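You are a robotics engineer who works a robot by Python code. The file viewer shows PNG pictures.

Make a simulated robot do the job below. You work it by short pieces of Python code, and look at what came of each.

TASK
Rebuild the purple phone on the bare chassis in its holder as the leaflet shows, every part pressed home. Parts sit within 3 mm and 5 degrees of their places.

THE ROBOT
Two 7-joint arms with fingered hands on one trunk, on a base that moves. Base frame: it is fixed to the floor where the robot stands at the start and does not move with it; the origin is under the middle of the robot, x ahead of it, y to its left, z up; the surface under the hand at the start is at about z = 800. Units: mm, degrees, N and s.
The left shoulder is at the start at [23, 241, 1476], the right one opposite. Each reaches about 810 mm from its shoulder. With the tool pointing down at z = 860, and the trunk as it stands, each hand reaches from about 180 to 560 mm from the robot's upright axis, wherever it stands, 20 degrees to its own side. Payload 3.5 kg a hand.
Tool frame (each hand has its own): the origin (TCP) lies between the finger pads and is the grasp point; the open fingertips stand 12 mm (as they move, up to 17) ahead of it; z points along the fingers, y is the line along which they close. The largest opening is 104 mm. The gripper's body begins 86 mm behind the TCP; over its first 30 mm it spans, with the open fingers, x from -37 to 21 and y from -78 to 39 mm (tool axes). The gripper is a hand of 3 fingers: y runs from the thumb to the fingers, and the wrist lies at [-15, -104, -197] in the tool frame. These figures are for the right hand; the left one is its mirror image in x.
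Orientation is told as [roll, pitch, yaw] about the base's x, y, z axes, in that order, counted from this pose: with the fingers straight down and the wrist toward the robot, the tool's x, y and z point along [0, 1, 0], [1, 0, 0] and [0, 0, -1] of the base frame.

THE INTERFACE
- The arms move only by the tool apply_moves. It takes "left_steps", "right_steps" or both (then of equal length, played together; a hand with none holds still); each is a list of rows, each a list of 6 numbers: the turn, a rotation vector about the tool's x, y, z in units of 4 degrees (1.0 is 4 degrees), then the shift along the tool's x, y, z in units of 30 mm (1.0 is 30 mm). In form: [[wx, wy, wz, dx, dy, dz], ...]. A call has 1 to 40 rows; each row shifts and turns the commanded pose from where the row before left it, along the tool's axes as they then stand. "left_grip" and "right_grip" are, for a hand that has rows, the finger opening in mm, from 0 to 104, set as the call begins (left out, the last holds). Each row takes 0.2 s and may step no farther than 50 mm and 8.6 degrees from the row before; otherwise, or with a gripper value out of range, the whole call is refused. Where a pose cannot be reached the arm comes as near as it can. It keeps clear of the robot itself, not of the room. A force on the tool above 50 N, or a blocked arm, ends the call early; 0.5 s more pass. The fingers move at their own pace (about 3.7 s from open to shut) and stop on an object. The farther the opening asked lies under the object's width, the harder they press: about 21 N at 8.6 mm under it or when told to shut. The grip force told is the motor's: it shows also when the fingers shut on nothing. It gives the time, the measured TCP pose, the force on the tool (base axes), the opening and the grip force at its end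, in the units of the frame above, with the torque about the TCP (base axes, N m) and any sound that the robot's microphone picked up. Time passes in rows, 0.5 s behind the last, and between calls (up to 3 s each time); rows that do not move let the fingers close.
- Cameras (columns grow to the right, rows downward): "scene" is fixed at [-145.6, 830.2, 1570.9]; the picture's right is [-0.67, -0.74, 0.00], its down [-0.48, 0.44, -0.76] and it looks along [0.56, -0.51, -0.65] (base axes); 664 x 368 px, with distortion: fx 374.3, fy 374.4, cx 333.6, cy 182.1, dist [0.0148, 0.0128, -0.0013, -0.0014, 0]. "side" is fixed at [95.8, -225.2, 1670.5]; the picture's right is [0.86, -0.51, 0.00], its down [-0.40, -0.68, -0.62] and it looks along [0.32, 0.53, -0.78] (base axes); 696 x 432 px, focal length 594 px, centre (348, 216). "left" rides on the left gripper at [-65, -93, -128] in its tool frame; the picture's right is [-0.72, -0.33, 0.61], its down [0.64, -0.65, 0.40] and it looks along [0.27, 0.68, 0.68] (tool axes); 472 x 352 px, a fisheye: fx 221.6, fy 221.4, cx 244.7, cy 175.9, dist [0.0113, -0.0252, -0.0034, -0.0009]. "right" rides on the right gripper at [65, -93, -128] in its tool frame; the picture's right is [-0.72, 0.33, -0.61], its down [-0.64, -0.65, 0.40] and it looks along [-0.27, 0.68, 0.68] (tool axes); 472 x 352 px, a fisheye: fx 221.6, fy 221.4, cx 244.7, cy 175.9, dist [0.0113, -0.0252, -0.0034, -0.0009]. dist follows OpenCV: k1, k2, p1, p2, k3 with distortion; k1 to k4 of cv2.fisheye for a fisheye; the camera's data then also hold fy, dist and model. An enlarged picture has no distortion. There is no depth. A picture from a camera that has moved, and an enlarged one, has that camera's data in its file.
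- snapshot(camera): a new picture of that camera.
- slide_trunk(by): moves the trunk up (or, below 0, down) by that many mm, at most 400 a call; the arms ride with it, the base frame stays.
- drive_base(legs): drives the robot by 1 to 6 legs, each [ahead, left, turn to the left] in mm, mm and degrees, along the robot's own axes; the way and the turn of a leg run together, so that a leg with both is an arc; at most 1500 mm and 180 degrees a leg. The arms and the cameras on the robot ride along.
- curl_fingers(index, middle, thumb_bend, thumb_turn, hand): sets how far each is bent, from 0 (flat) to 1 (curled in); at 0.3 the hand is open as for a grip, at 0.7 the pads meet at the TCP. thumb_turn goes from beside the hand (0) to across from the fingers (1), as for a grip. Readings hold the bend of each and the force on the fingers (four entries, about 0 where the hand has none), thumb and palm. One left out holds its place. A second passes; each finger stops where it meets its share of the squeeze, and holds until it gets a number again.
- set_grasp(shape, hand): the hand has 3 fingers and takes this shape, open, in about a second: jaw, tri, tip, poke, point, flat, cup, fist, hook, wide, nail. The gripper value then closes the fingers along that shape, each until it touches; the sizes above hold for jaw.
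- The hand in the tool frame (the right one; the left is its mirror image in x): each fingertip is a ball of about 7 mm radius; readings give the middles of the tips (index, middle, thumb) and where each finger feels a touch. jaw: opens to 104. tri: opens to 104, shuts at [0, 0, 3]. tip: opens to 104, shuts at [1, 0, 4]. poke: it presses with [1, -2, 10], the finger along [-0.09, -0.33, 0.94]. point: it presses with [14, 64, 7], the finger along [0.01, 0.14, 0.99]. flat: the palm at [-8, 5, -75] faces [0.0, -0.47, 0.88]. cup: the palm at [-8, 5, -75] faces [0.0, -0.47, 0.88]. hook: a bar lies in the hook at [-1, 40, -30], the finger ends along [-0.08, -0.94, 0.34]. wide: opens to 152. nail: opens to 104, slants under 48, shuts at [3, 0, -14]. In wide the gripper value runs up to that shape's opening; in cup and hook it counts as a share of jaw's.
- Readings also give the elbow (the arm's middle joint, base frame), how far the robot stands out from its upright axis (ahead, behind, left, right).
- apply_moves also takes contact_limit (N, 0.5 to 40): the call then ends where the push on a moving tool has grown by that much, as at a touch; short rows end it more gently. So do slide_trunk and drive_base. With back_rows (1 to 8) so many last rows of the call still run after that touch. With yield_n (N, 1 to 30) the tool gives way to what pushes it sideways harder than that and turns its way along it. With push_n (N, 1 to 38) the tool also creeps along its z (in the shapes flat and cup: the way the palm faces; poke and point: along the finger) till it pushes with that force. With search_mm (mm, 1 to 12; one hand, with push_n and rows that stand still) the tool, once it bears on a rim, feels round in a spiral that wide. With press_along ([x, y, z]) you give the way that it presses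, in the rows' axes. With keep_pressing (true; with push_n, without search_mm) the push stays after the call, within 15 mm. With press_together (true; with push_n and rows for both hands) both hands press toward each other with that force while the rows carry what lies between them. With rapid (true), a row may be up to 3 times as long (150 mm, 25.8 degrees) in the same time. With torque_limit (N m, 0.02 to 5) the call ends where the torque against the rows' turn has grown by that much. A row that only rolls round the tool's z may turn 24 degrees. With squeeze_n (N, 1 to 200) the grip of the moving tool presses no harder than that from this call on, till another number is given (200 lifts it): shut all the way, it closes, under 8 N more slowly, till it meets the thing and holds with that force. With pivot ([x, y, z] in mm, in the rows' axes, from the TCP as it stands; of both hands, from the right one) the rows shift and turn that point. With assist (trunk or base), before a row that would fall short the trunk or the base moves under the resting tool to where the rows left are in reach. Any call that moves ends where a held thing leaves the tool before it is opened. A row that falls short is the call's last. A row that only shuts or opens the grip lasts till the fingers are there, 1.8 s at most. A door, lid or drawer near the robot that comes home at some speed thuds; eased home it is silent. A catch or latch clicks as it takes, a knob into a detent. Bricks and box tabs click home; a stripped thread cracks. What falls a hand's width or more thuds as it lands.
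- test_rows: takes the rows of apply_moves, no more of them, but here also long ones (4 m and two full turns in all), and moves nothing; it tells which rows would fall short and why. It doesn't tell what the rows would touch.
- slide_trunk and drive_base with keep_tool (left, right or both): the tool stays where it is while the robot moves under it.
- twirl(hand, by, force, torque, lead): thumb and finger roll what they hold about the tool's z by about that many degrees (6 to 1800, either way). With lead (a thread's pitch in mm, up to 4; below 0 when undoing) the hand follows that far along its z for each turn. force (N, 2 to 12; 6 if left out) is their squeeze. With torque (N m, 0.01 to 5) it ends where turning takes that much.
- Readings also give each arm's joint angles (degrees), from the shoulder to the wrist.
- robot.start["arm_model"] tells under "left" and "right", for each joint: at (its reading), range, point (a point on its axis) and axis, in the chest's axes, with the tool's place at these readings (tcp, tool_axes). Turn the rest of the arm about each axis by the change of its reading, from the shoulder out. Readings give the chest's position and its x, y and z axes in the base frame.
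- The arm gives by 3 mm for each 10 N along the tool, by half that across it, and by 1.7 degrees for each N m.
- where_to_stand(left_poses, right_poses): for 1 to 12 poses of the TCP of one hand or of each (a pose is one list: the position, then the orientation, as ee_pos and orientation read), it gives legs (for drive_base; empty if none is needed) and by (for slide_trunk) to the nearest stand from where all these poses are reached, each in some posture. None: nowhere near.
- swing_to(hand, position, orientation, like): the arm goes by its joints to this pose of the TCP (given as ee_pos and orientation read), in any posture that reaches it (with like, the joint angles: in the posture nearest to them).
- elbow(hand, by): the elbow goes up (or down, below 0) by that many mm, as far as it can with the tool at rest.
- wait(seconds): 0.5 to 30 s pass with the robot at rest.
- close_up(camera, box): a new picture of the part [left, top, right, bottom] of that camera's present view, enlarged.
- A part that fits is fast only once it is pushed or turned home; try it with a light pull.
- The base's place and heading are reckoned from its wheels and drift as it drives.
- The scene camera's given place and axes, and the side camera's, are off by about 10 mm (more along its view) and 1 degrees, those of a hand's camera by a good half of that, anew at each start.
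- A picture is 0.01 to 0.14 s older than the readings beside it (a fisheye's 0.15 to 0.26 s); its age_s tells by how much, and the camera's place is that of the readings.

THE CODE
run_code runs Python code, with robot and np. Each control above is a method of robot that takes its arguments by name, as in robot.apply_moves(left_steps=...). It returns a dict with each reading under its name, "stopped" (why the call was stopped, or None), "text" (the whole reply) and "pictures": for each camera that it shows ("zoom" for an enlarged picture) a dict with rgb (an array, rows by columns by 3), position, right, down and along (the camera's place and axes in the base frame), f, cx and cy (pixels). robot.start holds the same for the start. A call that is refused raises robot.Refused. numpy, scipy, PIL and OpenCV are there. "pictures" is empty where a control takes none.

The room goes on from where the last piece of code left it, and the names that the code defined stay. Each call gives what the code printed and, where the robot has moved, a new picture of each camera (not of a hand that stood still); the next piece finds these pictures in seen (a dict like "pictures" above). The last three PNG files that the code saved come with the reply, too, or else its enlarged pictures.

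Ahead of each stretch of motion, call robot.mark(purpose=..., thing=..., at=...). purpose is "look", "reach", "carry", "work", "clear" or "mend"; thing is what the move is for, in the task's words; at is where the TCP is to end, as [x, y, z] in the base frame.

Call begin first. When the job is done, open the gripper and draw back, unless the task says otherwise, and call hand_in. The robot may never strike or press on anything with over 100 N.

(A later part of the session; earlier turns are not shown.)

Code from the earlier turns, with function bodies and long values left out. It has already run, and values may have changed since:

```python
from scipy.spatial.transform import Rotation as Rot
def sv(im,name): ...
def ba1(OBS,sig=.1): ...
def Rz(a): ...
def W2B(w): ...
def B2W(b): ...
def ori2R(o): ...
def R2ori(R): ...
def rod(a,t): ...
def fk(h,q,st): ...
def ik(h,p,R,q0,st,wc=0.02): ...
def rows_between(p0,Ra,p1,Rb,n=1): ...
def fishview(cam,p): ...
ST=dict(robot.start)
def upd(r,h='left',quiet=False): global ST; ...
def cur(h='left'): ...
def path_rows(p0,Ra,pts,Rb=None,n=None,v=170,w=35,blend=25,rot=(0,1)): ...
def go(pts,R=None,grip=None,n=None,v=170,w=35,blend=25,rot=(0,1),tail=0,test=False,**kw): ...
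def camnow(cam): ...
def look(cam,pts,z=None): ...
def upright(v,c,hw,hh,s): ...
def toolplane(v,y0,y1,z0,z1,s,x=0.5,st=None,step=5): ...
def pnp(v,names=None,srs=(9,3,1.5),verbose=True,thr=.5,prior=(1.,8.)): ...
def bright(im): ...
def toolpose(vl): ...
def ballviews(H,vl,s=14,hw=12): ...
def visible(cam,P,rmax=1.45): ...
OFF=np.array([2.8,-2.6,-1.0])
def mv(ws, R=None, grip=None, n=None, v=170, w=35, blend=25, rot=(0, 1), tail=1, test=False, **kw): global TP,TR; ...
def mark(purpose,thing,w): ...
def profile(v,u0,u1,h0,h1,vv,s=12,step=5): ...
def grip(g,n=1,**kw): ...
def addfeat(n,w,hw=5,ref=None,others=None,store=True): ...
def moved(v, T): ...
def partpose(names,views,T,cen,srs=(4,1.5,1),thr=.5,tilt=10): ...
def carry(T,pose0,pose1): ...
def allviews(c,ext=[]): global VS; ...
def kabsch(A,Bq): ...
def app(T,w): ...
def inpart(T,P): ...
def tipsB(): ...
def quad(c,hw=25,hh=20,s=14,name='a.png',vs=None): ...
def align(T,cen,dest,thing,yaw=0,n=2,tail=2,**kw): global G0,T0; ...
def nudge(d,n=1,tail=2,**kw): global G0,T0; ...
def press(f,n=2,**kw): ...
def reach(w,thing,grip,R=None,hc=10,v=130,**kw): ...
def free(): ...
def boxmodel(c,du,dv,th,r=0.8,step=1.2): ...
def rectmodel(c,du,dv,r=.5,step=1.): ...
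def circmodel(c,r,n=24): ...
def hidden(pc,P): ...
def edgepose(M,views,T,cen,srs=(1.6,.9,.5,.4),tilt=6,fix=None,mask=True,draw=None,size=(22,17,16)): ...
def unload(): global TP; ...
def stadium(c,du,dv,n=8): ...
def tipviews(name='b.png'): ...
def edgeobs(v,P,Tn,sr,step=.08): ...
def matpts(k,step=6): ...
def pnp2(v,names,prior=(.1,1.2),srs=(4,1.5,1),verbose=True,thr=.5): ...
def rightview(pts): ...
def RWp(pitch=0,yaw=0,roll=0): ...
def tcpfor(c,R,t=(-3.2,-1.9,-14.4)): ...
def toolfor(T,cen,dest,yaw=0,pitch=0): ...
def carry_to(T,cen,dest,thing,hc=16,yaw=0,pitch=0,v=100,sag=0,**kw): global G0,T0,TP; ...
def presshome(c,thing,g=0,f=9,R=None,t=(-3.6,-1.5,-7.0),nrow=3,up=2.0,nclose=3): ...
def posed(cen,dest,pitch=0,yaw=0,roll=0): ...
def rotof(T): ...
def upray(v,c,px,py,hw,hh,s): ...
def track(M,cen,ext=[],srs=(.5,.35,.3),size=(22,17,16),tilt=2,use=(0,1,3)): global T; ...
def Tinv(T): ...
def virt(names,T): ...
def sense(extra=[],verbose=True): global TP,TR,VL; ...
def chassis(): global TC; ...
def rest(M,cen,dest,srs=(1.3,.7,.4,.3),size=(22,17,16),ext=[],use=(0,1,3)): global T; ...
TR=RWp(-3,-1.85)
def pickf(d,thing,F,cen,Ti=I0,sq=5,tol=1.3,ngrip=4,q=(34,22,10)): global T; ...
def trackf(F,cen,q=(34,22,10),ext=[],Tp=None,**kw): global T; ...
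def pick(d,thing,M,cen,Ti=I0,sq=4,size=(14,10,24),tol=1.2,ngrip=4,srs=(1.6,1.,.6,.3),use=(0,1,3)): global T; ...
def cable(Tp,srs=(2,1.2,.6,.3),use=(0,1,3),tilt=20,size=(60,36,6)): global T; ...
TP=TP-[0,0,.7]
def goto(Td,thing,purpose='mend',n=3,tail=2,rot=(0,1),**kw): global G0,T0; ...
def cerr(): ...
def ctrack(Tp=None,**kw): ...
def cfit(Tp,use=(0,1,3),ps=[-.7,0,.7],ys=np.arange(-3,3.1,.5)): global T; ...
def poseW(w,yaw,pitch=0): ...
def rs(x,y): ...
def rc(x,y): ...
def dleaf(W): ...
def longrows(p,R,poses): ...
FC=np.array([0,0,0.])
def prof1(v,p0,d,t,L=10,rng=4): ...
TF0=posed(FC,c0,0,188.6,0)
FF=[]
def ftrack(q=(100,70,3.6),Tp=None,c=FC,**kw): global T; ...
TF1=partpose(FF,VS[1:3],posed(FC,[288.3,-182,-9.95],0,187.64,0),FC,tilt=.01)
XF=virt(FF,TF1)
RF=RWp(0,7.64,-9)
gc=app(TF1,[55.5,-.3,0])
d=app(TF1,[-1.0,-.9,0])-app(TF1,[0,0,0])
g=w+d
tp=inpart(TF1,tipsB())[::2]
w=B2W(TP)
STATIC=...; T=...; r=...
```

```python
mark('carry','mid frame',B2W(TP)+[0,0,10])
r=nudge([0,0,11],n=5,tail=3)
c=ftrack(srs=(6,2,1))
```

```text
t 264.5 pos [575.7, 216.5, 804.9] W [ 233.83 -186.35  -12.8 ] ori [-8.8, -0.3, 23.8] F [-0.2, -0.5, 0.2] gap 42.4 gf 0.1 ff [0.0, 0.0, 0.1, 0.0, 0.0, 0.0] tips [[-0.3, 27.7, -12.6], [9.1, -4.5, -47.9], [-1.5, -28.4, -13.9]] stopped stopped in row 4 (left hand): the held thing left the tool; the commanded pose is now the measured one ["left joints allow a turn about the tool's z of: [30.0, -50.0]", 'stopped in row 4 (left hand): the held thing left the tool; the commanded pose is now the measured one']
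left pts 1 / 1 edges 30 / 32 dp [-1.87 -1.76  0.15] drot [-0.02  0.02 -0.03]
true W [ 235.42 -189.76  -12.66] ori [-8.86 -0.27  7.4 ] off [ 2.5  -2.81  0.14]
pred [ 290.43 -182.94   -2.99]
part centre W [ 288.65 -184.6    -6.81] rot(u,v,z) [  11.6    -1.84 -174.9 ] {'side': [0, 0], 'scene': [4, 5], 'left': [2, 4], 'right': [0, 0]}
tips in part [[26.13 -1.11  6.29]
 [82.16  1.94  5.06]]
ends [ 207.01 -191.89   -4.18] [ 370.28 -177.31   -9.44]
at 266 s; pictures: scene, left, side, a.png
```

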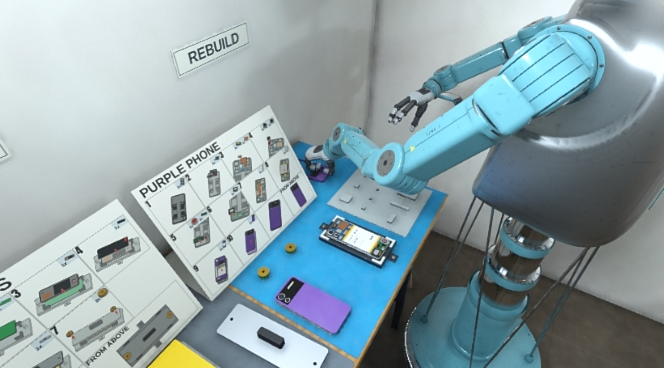

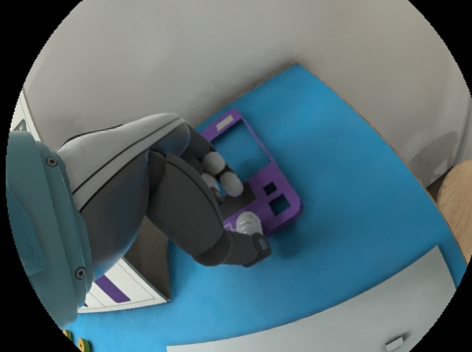

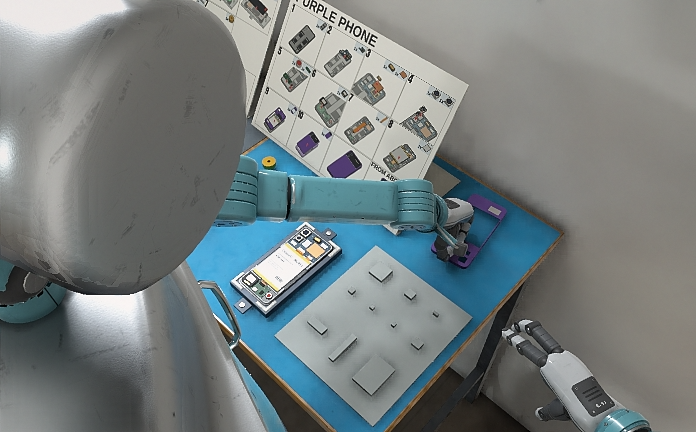

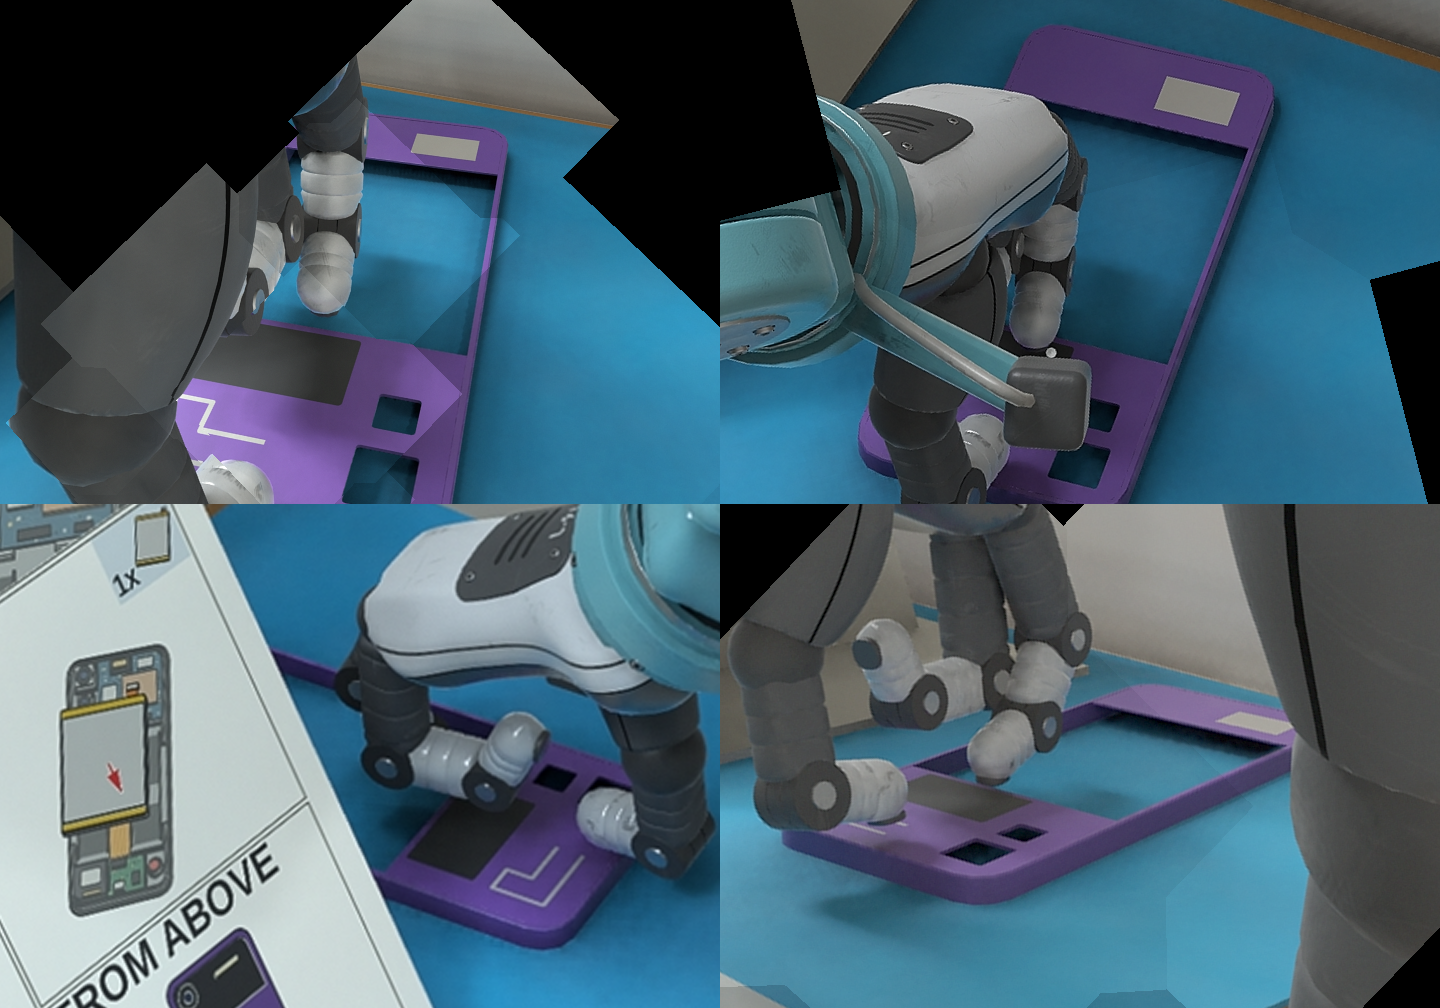

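```python
upd(robot.wait(seconds=.5))
c=ftrack(Tp=TF1,srs=(8,3,1.5,1)); TF2=partpose(FF,VS[1:3],posed(FC,np.r_[c[:2],-10],0,187.6,0),FC,tilt=.01)
print(robot.start['chest position'],robot.start['chest axes'],ST['chest position'],ST['chest axes'])
def stand(dz,turn=0):
    st=dict(ST); b=np.radians(2.9-dz/150*2.4); Rb=Rz(turn)@Rot.from_euler('y',b).as_matrix()
    st['chest position']=Rz(turn)@np.array([18-dz/10,0,1326+dz]); st['chest axes']=Rb.T; return st
q0=np.array(ST['left_joint angles']); print(q0)
for name,w,yaw in [('direct',[284,-183,-7],97.6),('pulled',[230,-190,-7],97.6),('turned45',[225,-210,-7],52),('turned60',[222,-215,-7],37),('turned75',[218,-215,-7],22)]:
    for dz,turn in [(0,0),(-100,0),(-200,0),(-300,0),(0,-30),(-100,-20),(-200,-20),(-100,-35)]:
        st=stand(dz,turn); q,e=ik('left',W2B(w)-OFF,RWp(0,yaw,0),q0,st); pts=fk('left',q,st)[2]
        print(name,dz,turn,'err',round(e,1),q.round(0),'sh-wr',round(np.linalg.norm(pts[5]-pts[1])),'elbow',B2W(pts[3]).round())
    print(name,robot.where_to_stand(left_poses=[poseW(w,yaw)])['text'].replace('\n',' '))
```

```text
t 266.6 pos [575.6, 216.5, 805.1] W [ 233.73 -186.32  -12.6 ] ori [-8.8, -0.3, 23.8] F [-0.1, -0.2, 0.3] gap 0.0 gf 1.3 ff [0.1, 0.0, 0.0, 0.0, 0.0, 0.0] tips [[-4.0, 4.2, -12.1], [9.1, -4.1, -46.7], [-3.0, -8.3, -15.4]] stopped None ['left_mean force: [0.05, -0.01, -0.01]', 'right_mean force: [-0.01, -0.47, -0.01]']
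left pts 1 / 1 edges 33 / 33 dp [-1.74 -1.76  0.26] drot [-0.02  0.02 -0.04]
true W [ 235.44 -189.76  -12.65] ori [-8.85 -0.27  7.39] off [ 2.62 -2.81 -0.05]
pred [ 288.43 -182.12  -10.33]
part centre W [ 289.43 -182.47  -10.35] rot(u,v,z) [  -0.16   -0.04 -172.6 ] {'side': [4, 5], 'scene': [7, 7], 'left': [4, 6], 'right': [5, 9]}
tips in part [[50.34  2.33 10.27]
 [62.86  0.82 13.3 ]]
ends [ 208.11 -193.04  -10.3 ] [ 370.74 -171.91  -10.41]
part centre W [ 289.63 -182.67  -10.67] rot(u,v,z) [  -0.     0.  -172.4] {'side': [4, 5], 'scene': [7, 7], 'left': [0, 0], 'right': [0, 0]}
[4.1, -0.1, 1476.2] [[1.0, 0.0, -0.0089], [0.0, 1.0, 0.0], [0.0089, 0.0, 1.0]] [19.4, 0.8, 1326.1] [[0.9987, 0.0, -0.0515], [0.0, 1.0, 0.0], [0.0515, 0.0, 0.9987]]
[ 34.4  15.6 -39.9  57.7   3.  -48.   63.4]
direct 0 0 err 72.7 [ 58.  -8.   6.  11. -40. -71. 130.] sh-wr 583 elbow [ -35. -122.  360.]
direct -100 0 err 39.7 [ 69.  -9.   0.  11. -34. -87. 126.] sh-wr 583 elbow [ -10. -138.  303.]
direct -200 0 err 17.4 [  80.  -10.   -2.   11.  -32. -101.  122.] sh-wr 583 elbow [  10. -149.  249.]
direct -300 0 err 5.0 [  91.  -10.   -1.   11.  -33. -113.  116.] sh-wr 583 elbow [  24. -155.  199.]
direct 0 -30 err 4.9 [ 52.  20.  -3.  11. -13. -85. 131.] sh-wr 583 elbow [  57. -190.  345.]
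direct -100 -20 err 0.0 [  55.   17.  -17.   36.   -5. -108.  127.] sh-wr 569 elbow [  43. -146.  243.]
direct -200 -20 err 0.0 [  78.   41.  -80.   61.   62. -115.  151.] sh-wr 530 elbow [105. -72. 236.]
direct -100 -35 err 0.0 [  36.   14.   31.   65.  -41. -113.  105.] sh-wr 520 elbow [  15. -198.  174.]
direct legs: [[0.0, 0.0, -15.0]] by: -300.0
pulled 0 0 err 46.8 [ 57. -12.  16.  11. -51. -77. 132.] sh-wr 583 elbow [ -45. -136.  356.]
pulled -100 0 err 13.9 [ 68. -13.  10.  11. -44. -94. 128.] sh-wr 583 elbow [ -19. -152.  298.]
pulled -200 0 err 0.0 [  66.  -16.    7.   37.  -48. -115.  113.] sh-wr 568 elbow [ -23. -167.  184.]
pulled -300 0 err 19.3 [  87.  -23.   48.   28.  -89. -115.  105.] sh-wr 577 elbow [  -2. -193.  169.]
pulled 0 -30 err 0.0 [  32.   19.   -3.   49.   -8. -105.  133.] sh-wr 552 elbow [   5. -142.  272.]
pulled -100 -20 err 0.0 [  42.    0.   15.   62.  -44. -114.  111.] sh-wr 528 elbow [ -29. -179.  183.]
pulled -200 -20 err 0.0 [  82.   46.  -89.   78.   74. -115.  166.] sh-wr 486 elbow [107. -46. 249.]
pulled -100 -35 err 0.0 [  34.   56.  -41.   81.   51. -115.  162.] sh-wr 477 elbow [ 93. -55. 255.]
pulled legs: [] by: -400.0
turned45 0 0 err 6.3 [ 54. -12. -18.  11. -33. -65. 104.] sh-wr 583 elbow [ -59. -146.  344.]
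turned45 -100 0 err 0.0 [ 47.   1. -36.  58. -13. -97.  94.] sh-wr 536 elbow [-57. -88. 200.]
turned45 -200 0 err 0.0 [  47.   -5.  -21.   75.  -29. -111.   76.] sh-wr 495 elbow [ -57. -112.   99.]
turned45 -300 0 err 0.0 [  54.  -19.   -4.   83.  -53. -115.   54.] sh-wr 472 elbow [ -57. -177.   30.]
turned45 0 -30 err 0.0 [ 15.  23. -10.  76. -12. -94. 103.] sh-wr 491 elbow [-38. -76. 239.]
turned45 -100 -20 err 0.0 [  25.   10.   -5.   87.  -27. -105.   82.] sh-wr 460 elbow [ -64. -103.  138.]
turned45 -200 -20 err 0.0 [  64.   51.  -69.  101.   42. -115.  129.] sh-wr 413 elbow [ 88.  -6. 203.]
turned45 -100 -35 err 0.0 [  12.    9.   19.  102.  -32. -104.   73.] sh-wr 410 elbow [ -79. -133.  116.]
turned45 legs: [] by: -200.0
turned60 0 0 err 0.0 [ 46.  -1. -44.  35. -10. -69.  93.] sh-wr 571 elbow [-70. -98. 302.]
turned60 -100 0 err 0.0 [ 43.   5. -37.  68. -11. -93.  82.] sh-wr 513 elbow [-67. -61. 183.]
turned60 -200 0 err 0.0 [  45.    2.  -27.   84.  -19. -108.   68.] sh-wr 470 elbow [-56. -79.  87.]
turned60 -300 0 err 0.0 [  51.  -12.  -11.   91.  -40. -115.   46.] sh-wr 447 elbow [ -54. -149.   11.]
turned60 0 -30 err 0.0 [ 10.  27. -13.  83.  -9. -87.  95.] sh-wr 472 elbow [-41. -45. 242.]
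turned60 -100 -20 err 0.0 [  21.   20.  -14.   94.  -15. -102.   79.] sh-wr 437 elbow [-53. -55. 141.]
turned60 -200 -20 err 0.0 [  47.   49.  -47.  108.   26. -115.  107.] sh-wr 388 elbow [ 61.   7. 156.]
turned60 -100 -35 err 0.0 [   4.   18.   12.  108.  -18. -102.   72.] sh-wr 389 elbow [-68. -74. 122.]
turned60 legs: [] by: -200.0
turned75 0 0 err 0.0 [ 39.   5. -43.  50.  -9. -66.  79.] sh-wr 550 elbow [-84. -58. 277.]
turned75 -100 0 err 0.0 [ 39.  11. -39.  77.  -6. -87.  71.] sh-wr 490 elbow [-72. -28. 173.]
turned75 -200 0 err 0.0 [  45.   12.  -36.   92.   -3. -104.   65.] sh-wr 446 elbow [-43. -28.  90.]
turned75 -300 0 err 0.0 [  49.   -4.  -16.   99.  -25. -115.   39.] sh-wr 421 elbow [ -45. -110.   -2.]
turned75 0 -30 err 0.0 [  5.  33. -16.  89.  -5. -79.  87.] sh-wr 454 elbow [-39. -10. 251.]
turned75 -100 -20 err 0.0 [ 19.  31. -21. 100.  -2. -95.  77.] sh-wr 416 elbow [-37.  -3. 157.]
turned75 -200 -20 err 0.0 [  35.   48.  -34.  114.   18. -109.   89.] sh-wr 364 elbow [ 37.  25. 129.]
turned75 -100 -35 err 0.0 [ -4.  30.   7. 113.  -5. -95.  73.] sh-wr 369 elbow [-48. -13. 146.]
turned75 legs: [] by: -200.0
at 267 s; pictures: scene, left, side, a.png
```

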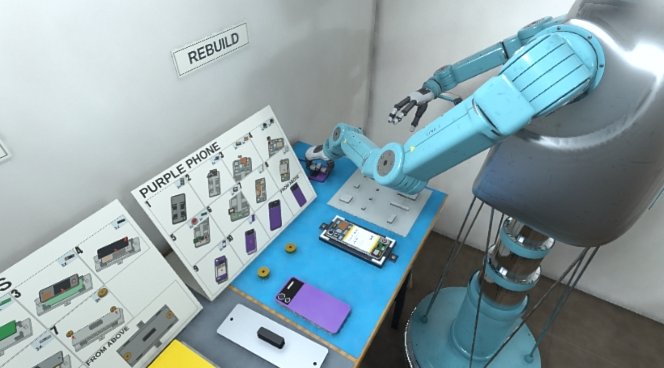

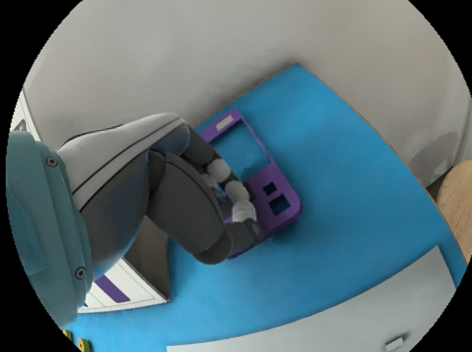

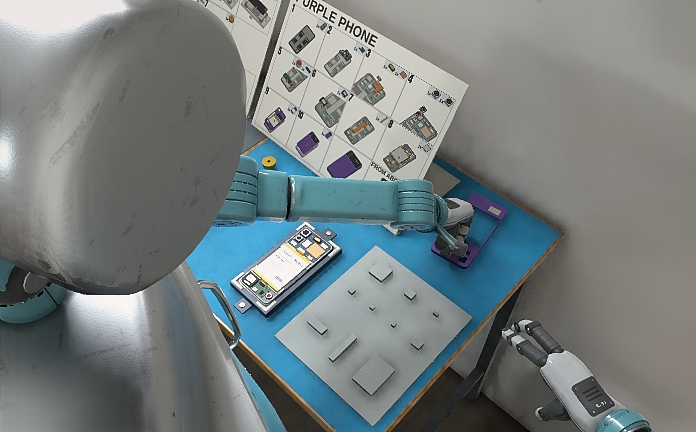

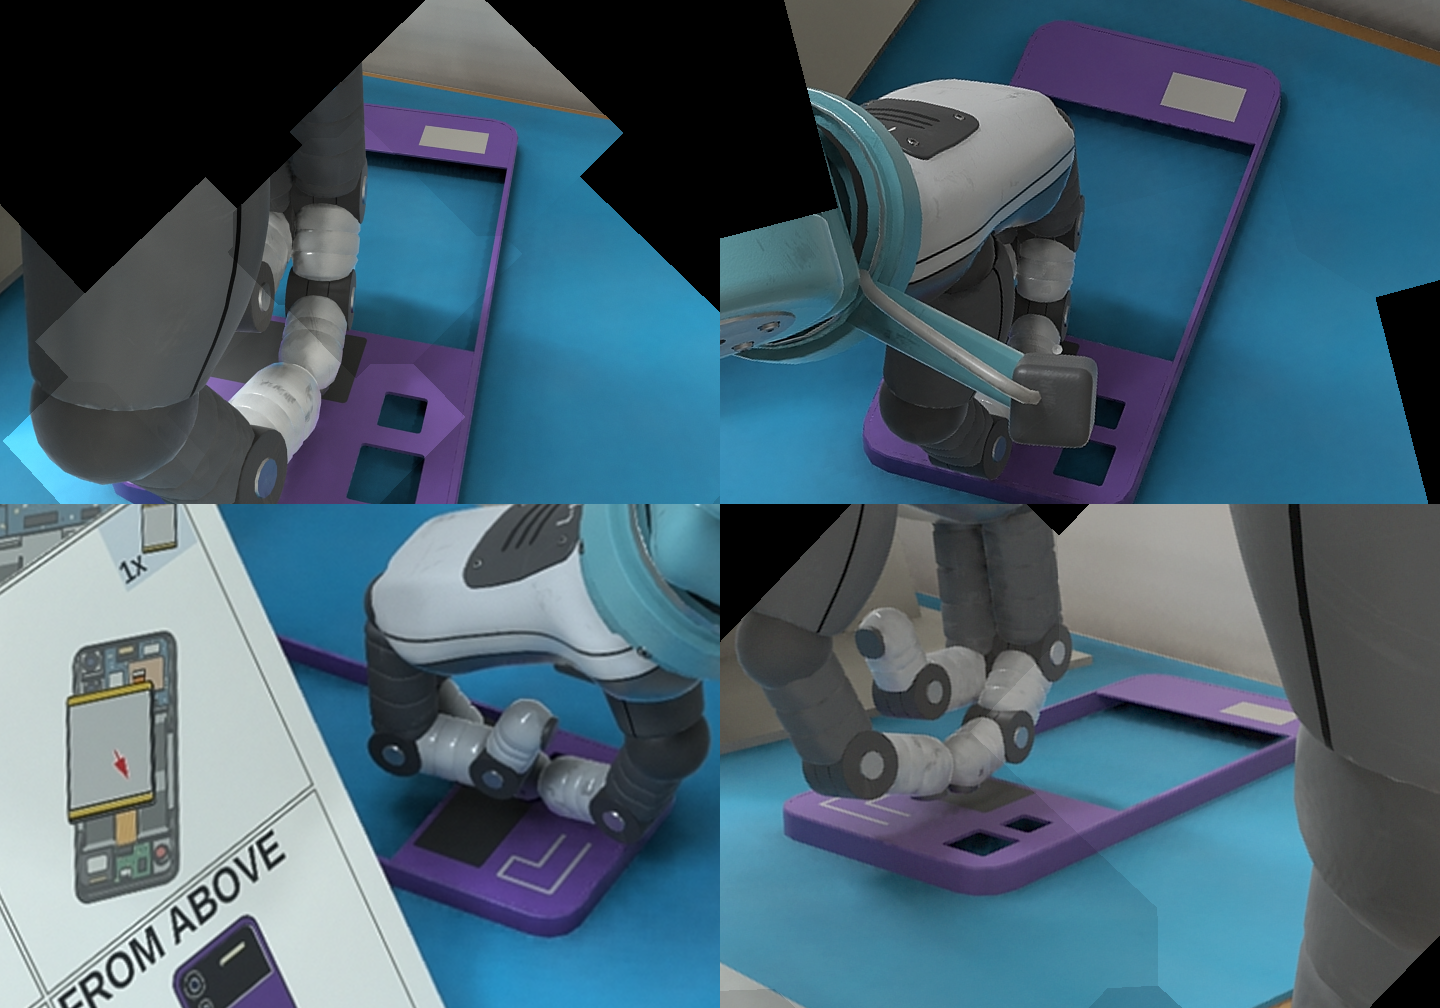

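```python
TF2=posed(FC,[289.4,-182.5,-10.2],0,187.5,0)
XF=virt(FF,TF2); STATIC|=set(XF)
RF=RWp(-.6,7.5,0); gc=app(TF2,[55.5,.3,0])
g=tcpfor(gc+[0,0,3.5],RF,(0,-.6,3.5)); w=B2W(TP); print(g)
mark('mend','mid frame',g)
r=mv([[g[0],g[1],11]],RF,n=4,tail=0,grip=30)
if r['stopped'] is None:
    r=upd(robot.set_grasp(shape='jaw',hand='left'))
    r=mv([g+[0,0,7],g],RF,n=6,tail=2,grip=61,squeeze_n=5)
allviews(gc,[app(TF2,[-60,15,0])]); print(inpart(TF2,tipsB())); quad(gc,55,40,6.5)
```

```text
[ 234.97 -189.97   -3.19]
t 267.8 pos [577.1, 215.9, 829.8] W [ 235.   -187.32   12.1 ] ori [-0.2, -0.9, 23.7] F [0.8, 0.0, -0.1] gap 29.8 gf 0.1 ff [0.1, 0.0, 0.0, 0.1, 0.0, 0.0] tips [[-1.8, 22.2, -13.1], [9.1, -4.1, -46.7], [-2.2, -23.1, -14.7]] stopped None ["left joints allow a turn about the tool's z of: [80.0, -40.0]"]
t 268.7 pos [577.3, 215.5, 829.9] W [ 235.08 -187.76   12.2 ] ori [-0.3, -0.7, 23.7] F [-0.5, 1.3, 0.3] gap 93.0 gf 0.0 ff [0.1, 0.0, 0.1, 0.0, 0.0, 0.0] tips [[-5.2, 57.4, 3.6], [10.7, 51.0, 4.1], [-2.0, -58.6, 2.1]] stopped None []
t 270.6 pos [575.1, 216.1, 815.0] W [ 233.14 -186.56   -2.7 ] ori [0.3, -0.5, 23.7] F [-0.2, 0.4, 0.2] gap 60.4 gf 0.2 ff [0.0, 0.0, 0.0, 0.1, 0.1, 0.0] tips [[-6.0, 37.8, 4.5], [10.7, 38.3, 3.7], [-0.6, -37.8, 2.9]] stopped None ['left_mean force: [0.18, 0.04, 0.03]', 'right_mean force: [0.08, 0.55, -0.02]', "left joints allow a turn about the tool's z of: [50.0, -40.0]"]
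left pts 5 / 9 edges 32 / 33 dp [-4.34 -2.69 -0.75] drot [ 0.16 -0.18  0.01]
true W [ 234.27 -190.06   -4.14] ori [ 0.14 -0.81  7.34] off [ 2.09 -3.04 -1.44]
[[ 17.8    6.4    2.08]
 [ 17.27 -10.3    2.92]
 [ 93.4    0.8    2.62]]
at 271 s; pictures: scene, left, side, a.png
```

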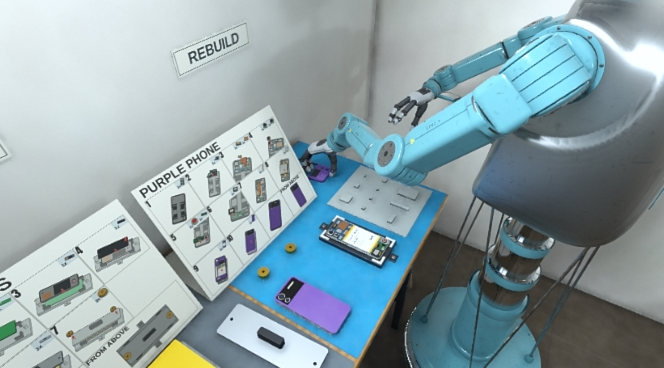

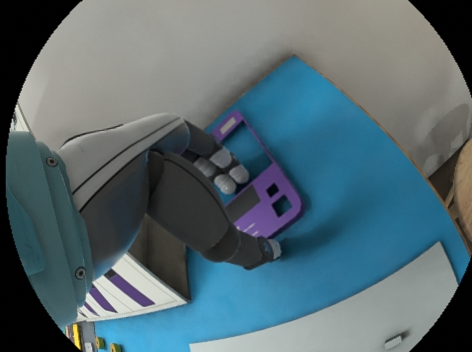

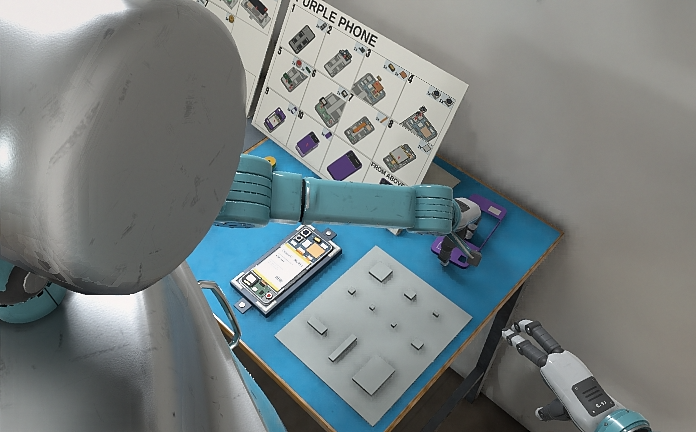

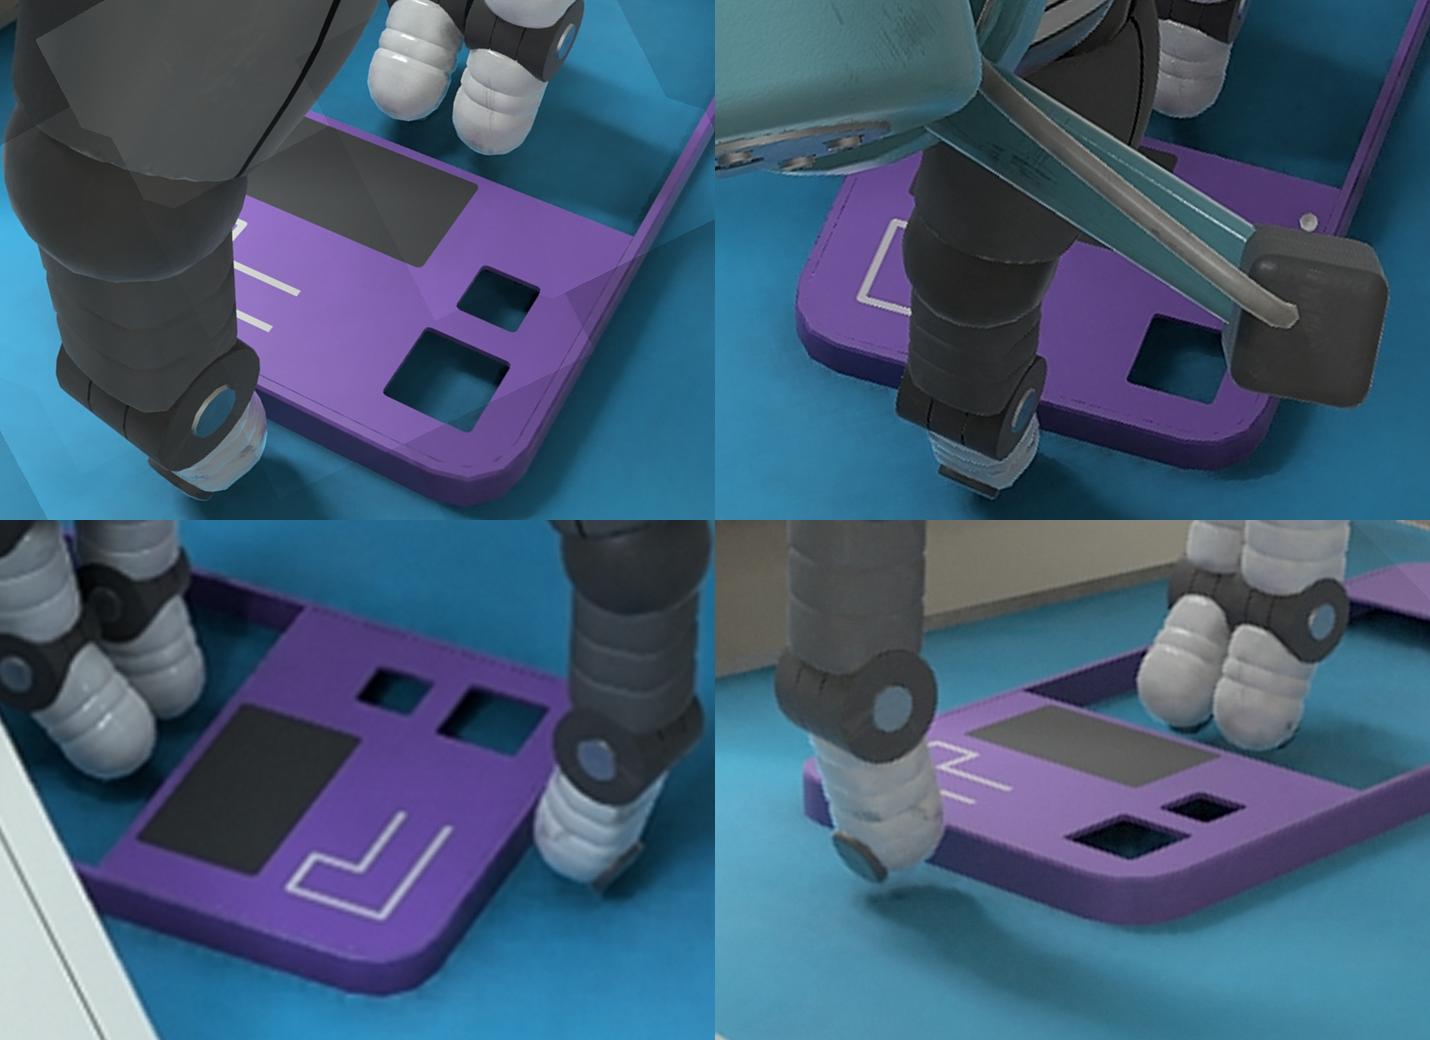

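```python
w=B2W(TP); mark('mend','mid frame',w-[0,0,2.4])
r=mv([w-[0,0,1.8]],n=1,tail=2,push_n=2.5)
sense([W2B(gc)]); print(inpart(TF2,tipsB()))
STATIC-=set(XF)
r=grip(0,6,squeeze_n=5,push_n=2.5)
allviews(gc,[app(TF2,[-60,15,0])]); T=partpose(FF,VS,TF2,FC); print(inpart(T,tipsB())); quad(gc,55,40,6.5)
```

```text
t 271.5 pos [574.9, 217.1, 810.3] W [ 233.24 -185.54   -7.4 ] ori [0.3, -0.4, 23.7] F [-0.2, 0.3, 3.5] gap 60.5 gf 0.0 ff [0.1, 0.3, 0.0, 0.1, 3.3, 0.0] tips [[-6.0, 37.8, 4.5], [10.7, 38.3, 3.7], [-0.1, -39.6, 2.7]] stopped None ['left_mean force: [-0.29, -0.13, 1.44]', 'left_touch: [-, -, [-3.5, -43.8, 10.5]]', 'right_mean force: [-0.54, 0.0, -0.09]', "left joints allow a turn about the tool's z of: [50.0, -30.0]"]
left pts 4 / 8 edges 28 / 29 dp [-2.68 -1.79 -0.08] drot [ 0.02 -0.02  0.03]
true W [ 234.2  -190.23   -6.51] ori [ 0.09 -0.47  7.37] off [ 2.26 -4.21  0.9 ]
[[ 17.91   6.54  -0.5 ]
 [ 17.38 -10.16   0.33]
 [ 95.31   0.46   0.67]]
t 273.6 pos [576.8, 215.8, 812.5] W [ 234.68 -187.33   -5.2 ] ori [0.3, -0.5, 23.7] F [0.5, 0.5, 2.9] gap 48.9 gf 5.1 ff [3.1, 1.6, 0.1, 0.0, 5.5, 0.0] tips [[-5.2, 29.0, 4.0], [11.7, 29.7, 4.5], [0.1, -35.1, 2.3]] stopped None ['left_mean force: [-0.76, -0.36, 2.82]', 'left_touch: [[-7.0, 24.5, 4.5], [11.3, 23.3, 5.4], [0.1, -31.0, 6.3]]', 'right_mean force: [-0.11, 0.03, -0.08]', "left joints allow a turn about the tool's z of: [50.0, -30.0]"]
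left pts 0 / 0 edges 28 / 28 dp [-2.22 -0.9  -0.74] drot [-0.03  0.01 -0.03]
true W [ 234.71 -189.79   -6.09] ori [ 0.09 -0.47  7.36] off [ 0.72 -2.34 -0.89]
part centre W [ 286.73 -182.37  -10.08] rot(u,v,z) [  -0.37   -0.03 -172.84] {'side': [3, 7], 'scene': [9, 9], 'left': [4, 6], 'right': [0, 6]}
[[ 23.49   5.96   0.25]
 [ 22.84 -10.94  -0.33]
 [ 87.62   0.89   1.38]]
at 274 s; pictures: scene, left, side, a.png
```

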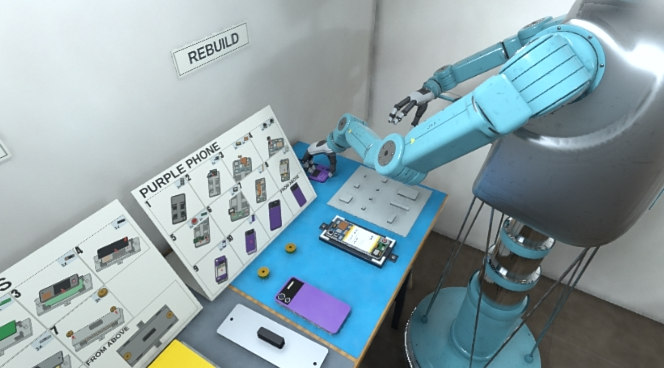

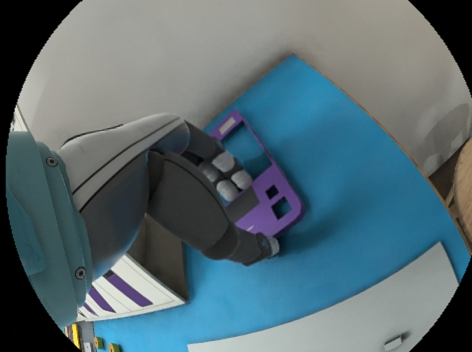

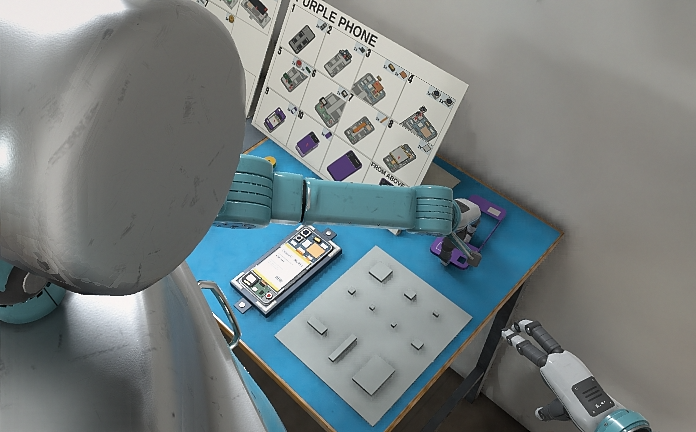

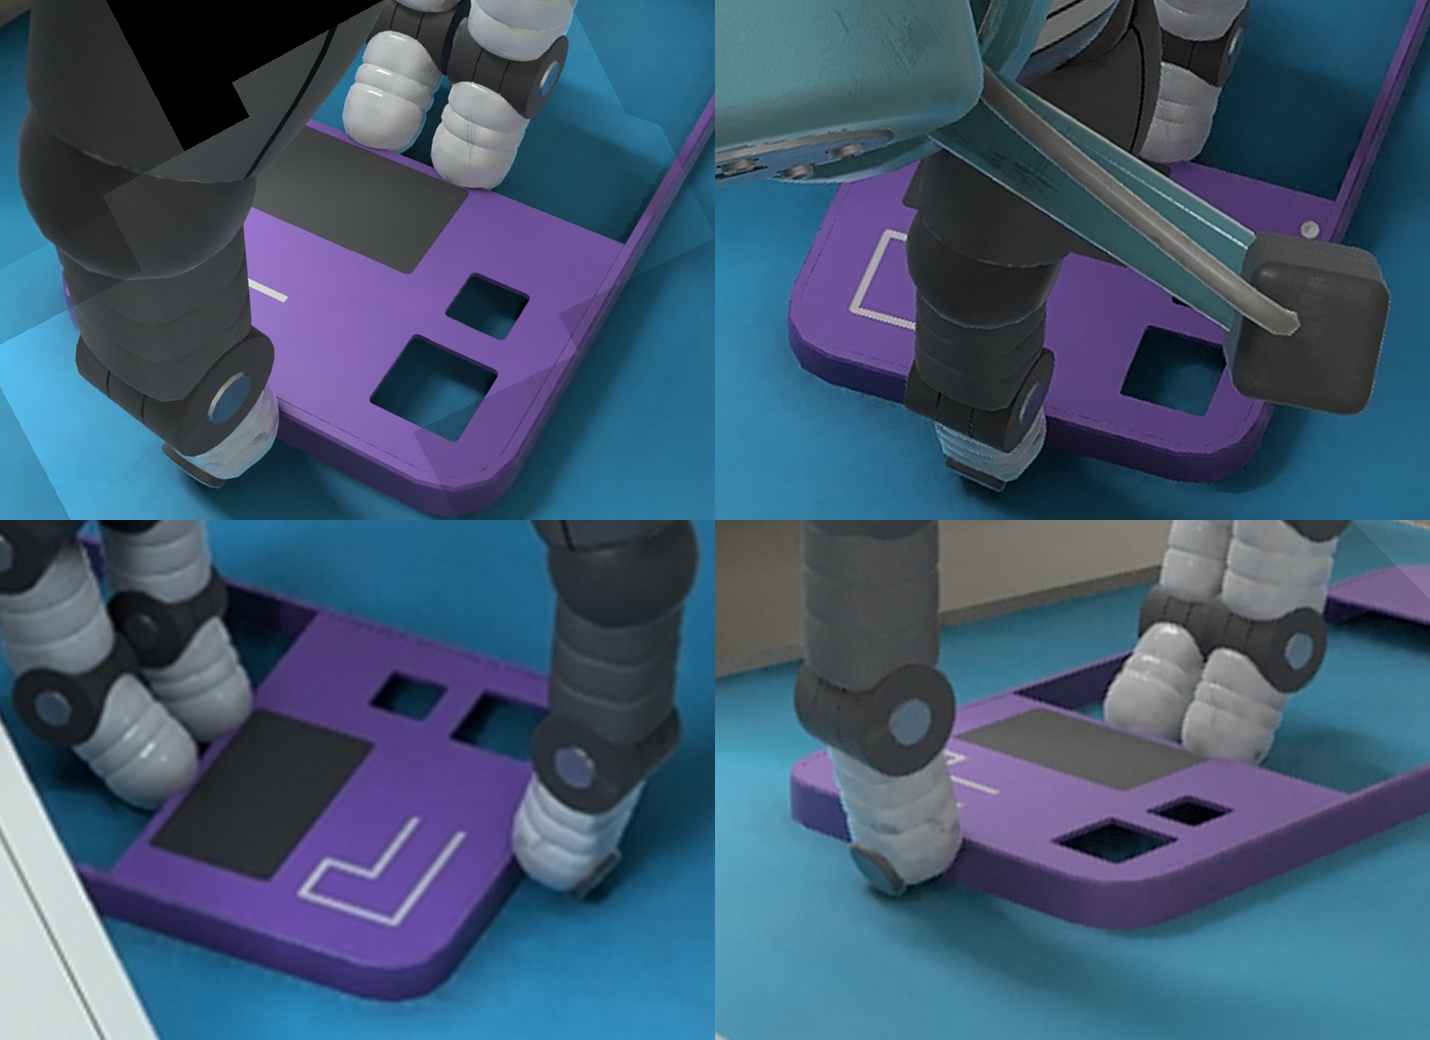

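```python
Td=posed(FC,[207,-212,-2.2],0,125,0)
G0=(TP.copy(),TR.copy()); T0=T
dR=Td[0]@T[0].T; p1=dR@(TP-T[1])+Td[1]; w=B2W(TP); w1=B2W(p1); print(w,w1)
TP=TP-[0,0,.9]
mark('carry','mid frame',w1)
r=mv([[w[0]-3,w[1],w1[2]],w1],dR@TR,v=120,w=40,blend=8,rot=(.05,1),tail=2,squeeze_n=3.6)
c=ftrack(srs=(8,3,1.5,1)); print(inpart(T,tipsB()))
```

```text
[ 234.71 -189.79   -6.09] [ 176.17 -169.45    1.78]
t 275.5 pos [544.0, 217.3, 818.4] W [ 203.68 -176.51    0.7 ] ori [0.1, -0.7, -9.5] F [0.2, 0.0, 0.0] gap 25.8 gf 0.0 ff [0.0, 0.0, 0.1, 0.0, 0.0, 0.0] tips [[-6.0, 16.6, 3.3], [10.9, 18.9, 3.4], [-0.3, -20.6, 3.3]] stopped stopped in row 7 (left hand): the held thing left the tool; the commanded pose is now the measured one ["left joints allow a turn about the tool's z of: [60.0, -90.0]", 'stopped in row 7 (left hand): the held thing left the tool; the commanded pose is now the measured one']
left pts 1 / 1 edges 33 / 34 dp [-1.23  0.14 -0.77] drot [ 0.01  0.03 -0.01]
true W [ 203.9  -179.95    0.42] ori [ -0.11  -0.68 -26.  ] off [ 1.19 -3.23 -0.28]
pred [ 251.42 -202.39   -3.38]
part centre W [ 256.56 -201.88  -13.78] rot(u,v,z) [ -4.41  -8.17 158.95] {'side': [0, 0], 'scene': [1, 1], 'left': [1, 1], 'right': [1, 1]}
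tips in part [[42.13  5.45  5.61]
 [78.26 -2.98 -0.69]]
ends [ 180.81 -172.73   -2.13] [ 332.31 -231.04  -25.42]
[[ 42.13   5.45   5.61]
 [ 38.4  -11.17   4.76]
 [ 78.26  -2.98  -0.69]]
at 276 s; pictures: scene, left, side, a.png
```

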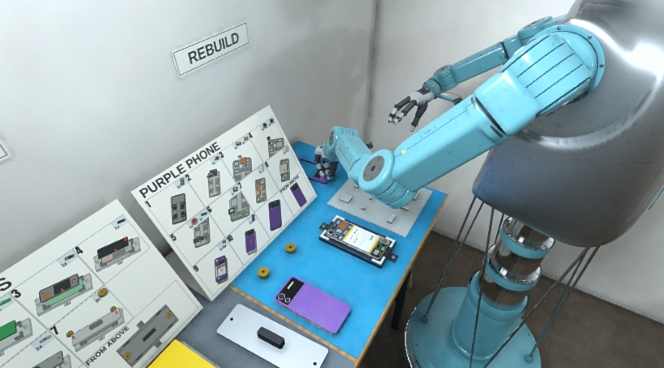

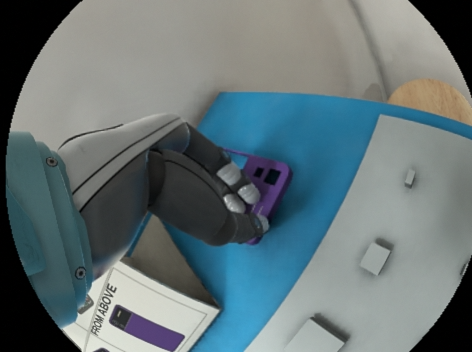

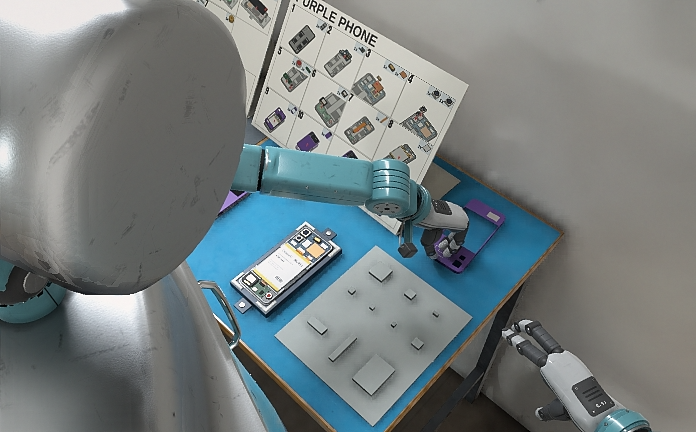

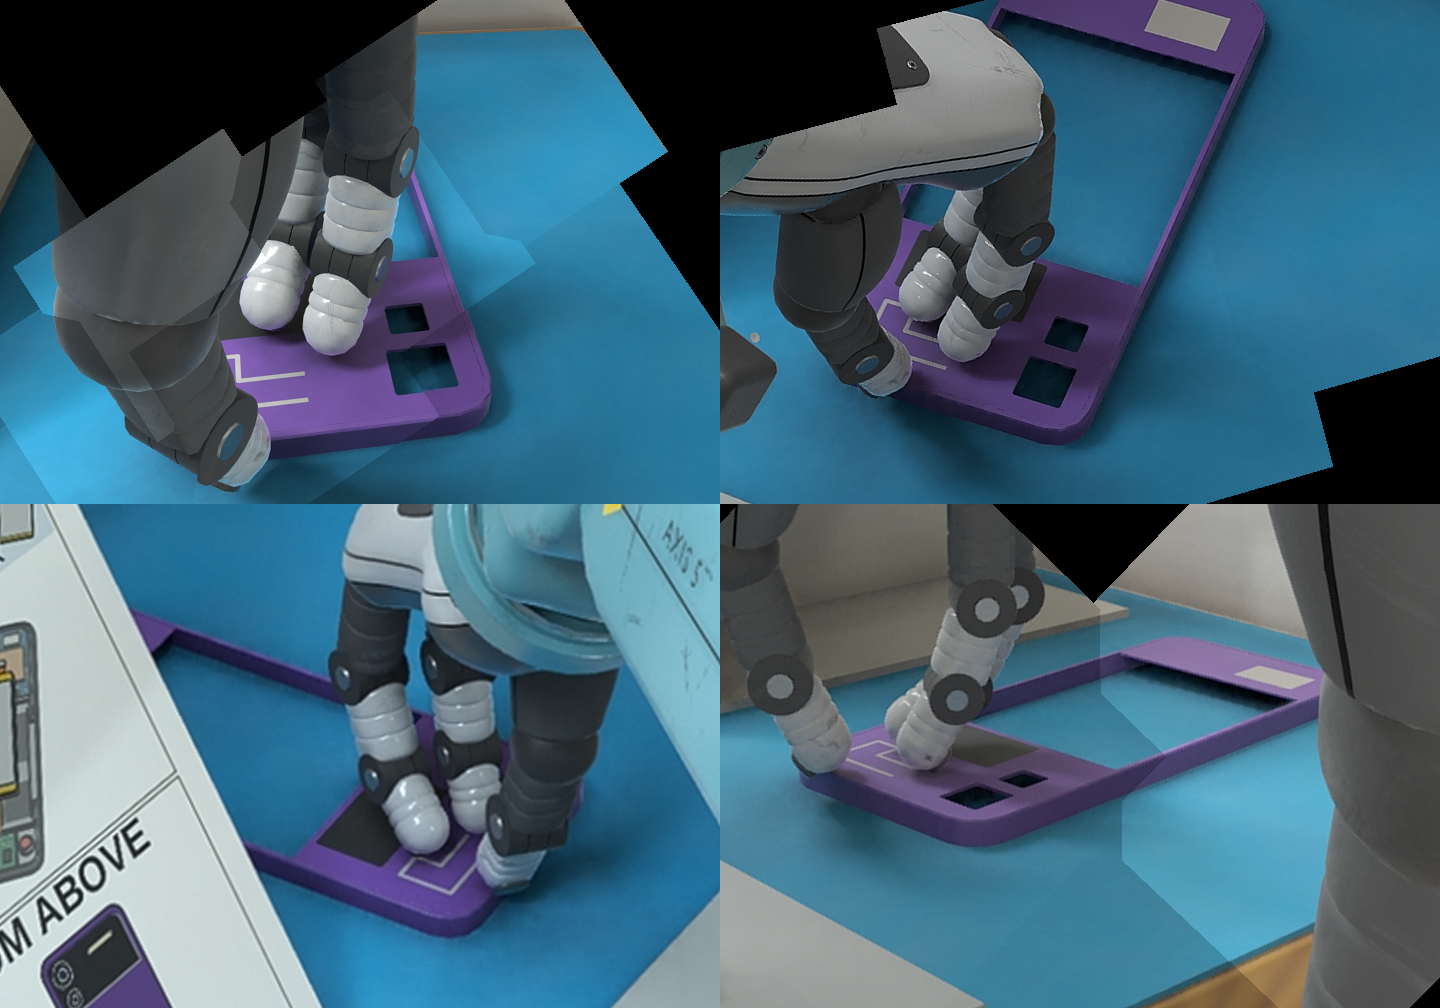

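```python
w=B2W(TP); g=np.array([222,-188,13.])
mark('mend','mid frame',g)
r=mv([w+[2,0,8],g],RWp(0,-8,-9),n=4,blend=4,tail=0,grip=30)
print(r['stopped'])
if r['stopped'] is None:
    r=upd(robot.set_grasp(shape='nail',hand='left'))
    r=mv([g+[2,0,-8]],RWp(0,-4,-9),n=8,tail=2,grip=46.5,squeeze_n=8)
c=ftrack(Tp=posed(FC,[283,-186,-10],0,183.5,0),srs=(8,3,1.5,1))
tb=tipsB(); vr=look('right',[tb[0],tb[2]],z=14); vr.fix=VS[3].fix; print(B2W(vr.pose()[0]))
sv(np.vstack([np.hstack([bright(upright(vr,tb[i],22,16,18)) for i in (2,0)]),np.hstack([upright(VS[0],tb[i],22,16,18) for i in (2,0)])]),'b.png')
```

```text
t 277.5 pos [564.7, 215.1, 831.8] W [ 222.89 -184.54   14.1 ] ori [-9.2, -0.1, 8.5] F [-0.2, -0.2, -1.1] gap 28.8 gf 0.1 ff [0.1, 0.0, 0.0, 0.0, 0.0, 0.0] tips [[-6.0, 22.3, 3.9], [10.8, 22.3, 4.7], [0.1, -22.4, 2.9]] stopped None ["left joints allow a turn about the tool's z of: [30.0, -70.0]"]
None
t 278.4 pos [564.7, 215.2, 831.7] W [ 222.92 -184.45   14.  ] ori [-9.1, -0.1, 8.5] F [0.0, -0.3, -0.1] gap 90.1 gf 0.0 ff [0.0, 0.0, 0.0, 0.1, 0.0, 0.0] tips [[-0.1, 56.4, 1.4], [9.4, -4.2, -43.3], [0.0, -56.9, 2.4]] stopped None []
t 280.6 pos [564.4, 213.7, 825.3] W [ 222.2 -185.8    7.6] ori [-9.2, 0.0, 12.2] F [0.9, 0.6, -1.0] gap 47.5 gf 0.1 ff [0.0, 0.0, 0.0, 0.0, 0.0, 0.0] tips [[-0.8, 30.3, -14.3], [9.3, -4.0, -47.0], [-0.2, -31.2, -13.9]] stopped None ['left_mean force: [0.34, -0.03, -0.39]', 'right_mean force: [0.32, 0.31, 0.49]', "left joints allow a turn about the tool's z of: [30.0, -70.0]"]
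left pts 1 / 1 edges 36 / 36 dp [-2.32 -0.94  0.02] drot [-0.01  0.02 -0.04]
true W [ 223.31 -188.62    6.16] ori [-9.26  0.01 -4.23] off [ 1.87 -2.39 -1.44]
pred [ 283. -186.  -10.]
part centre W [ 275.97 -185.15  -10.2 ] rot(u,v,z) [  -0.05   -0.01 -176.04] {'side': [7, 7], 'scene': [9, 9], 'left': [5, 8], 'right': [9, 13]}
tips in part [[22.57  2.62 30.59]
 [83.36 -6.67 30.08]]
ends [ 194.16 -190.82  -10.18] [ 357.77 -179.49  -10.22]
[ -52.99 -534.18  151.77]
at 281 s; pictures: scene, left, side, a.png, b.png
```

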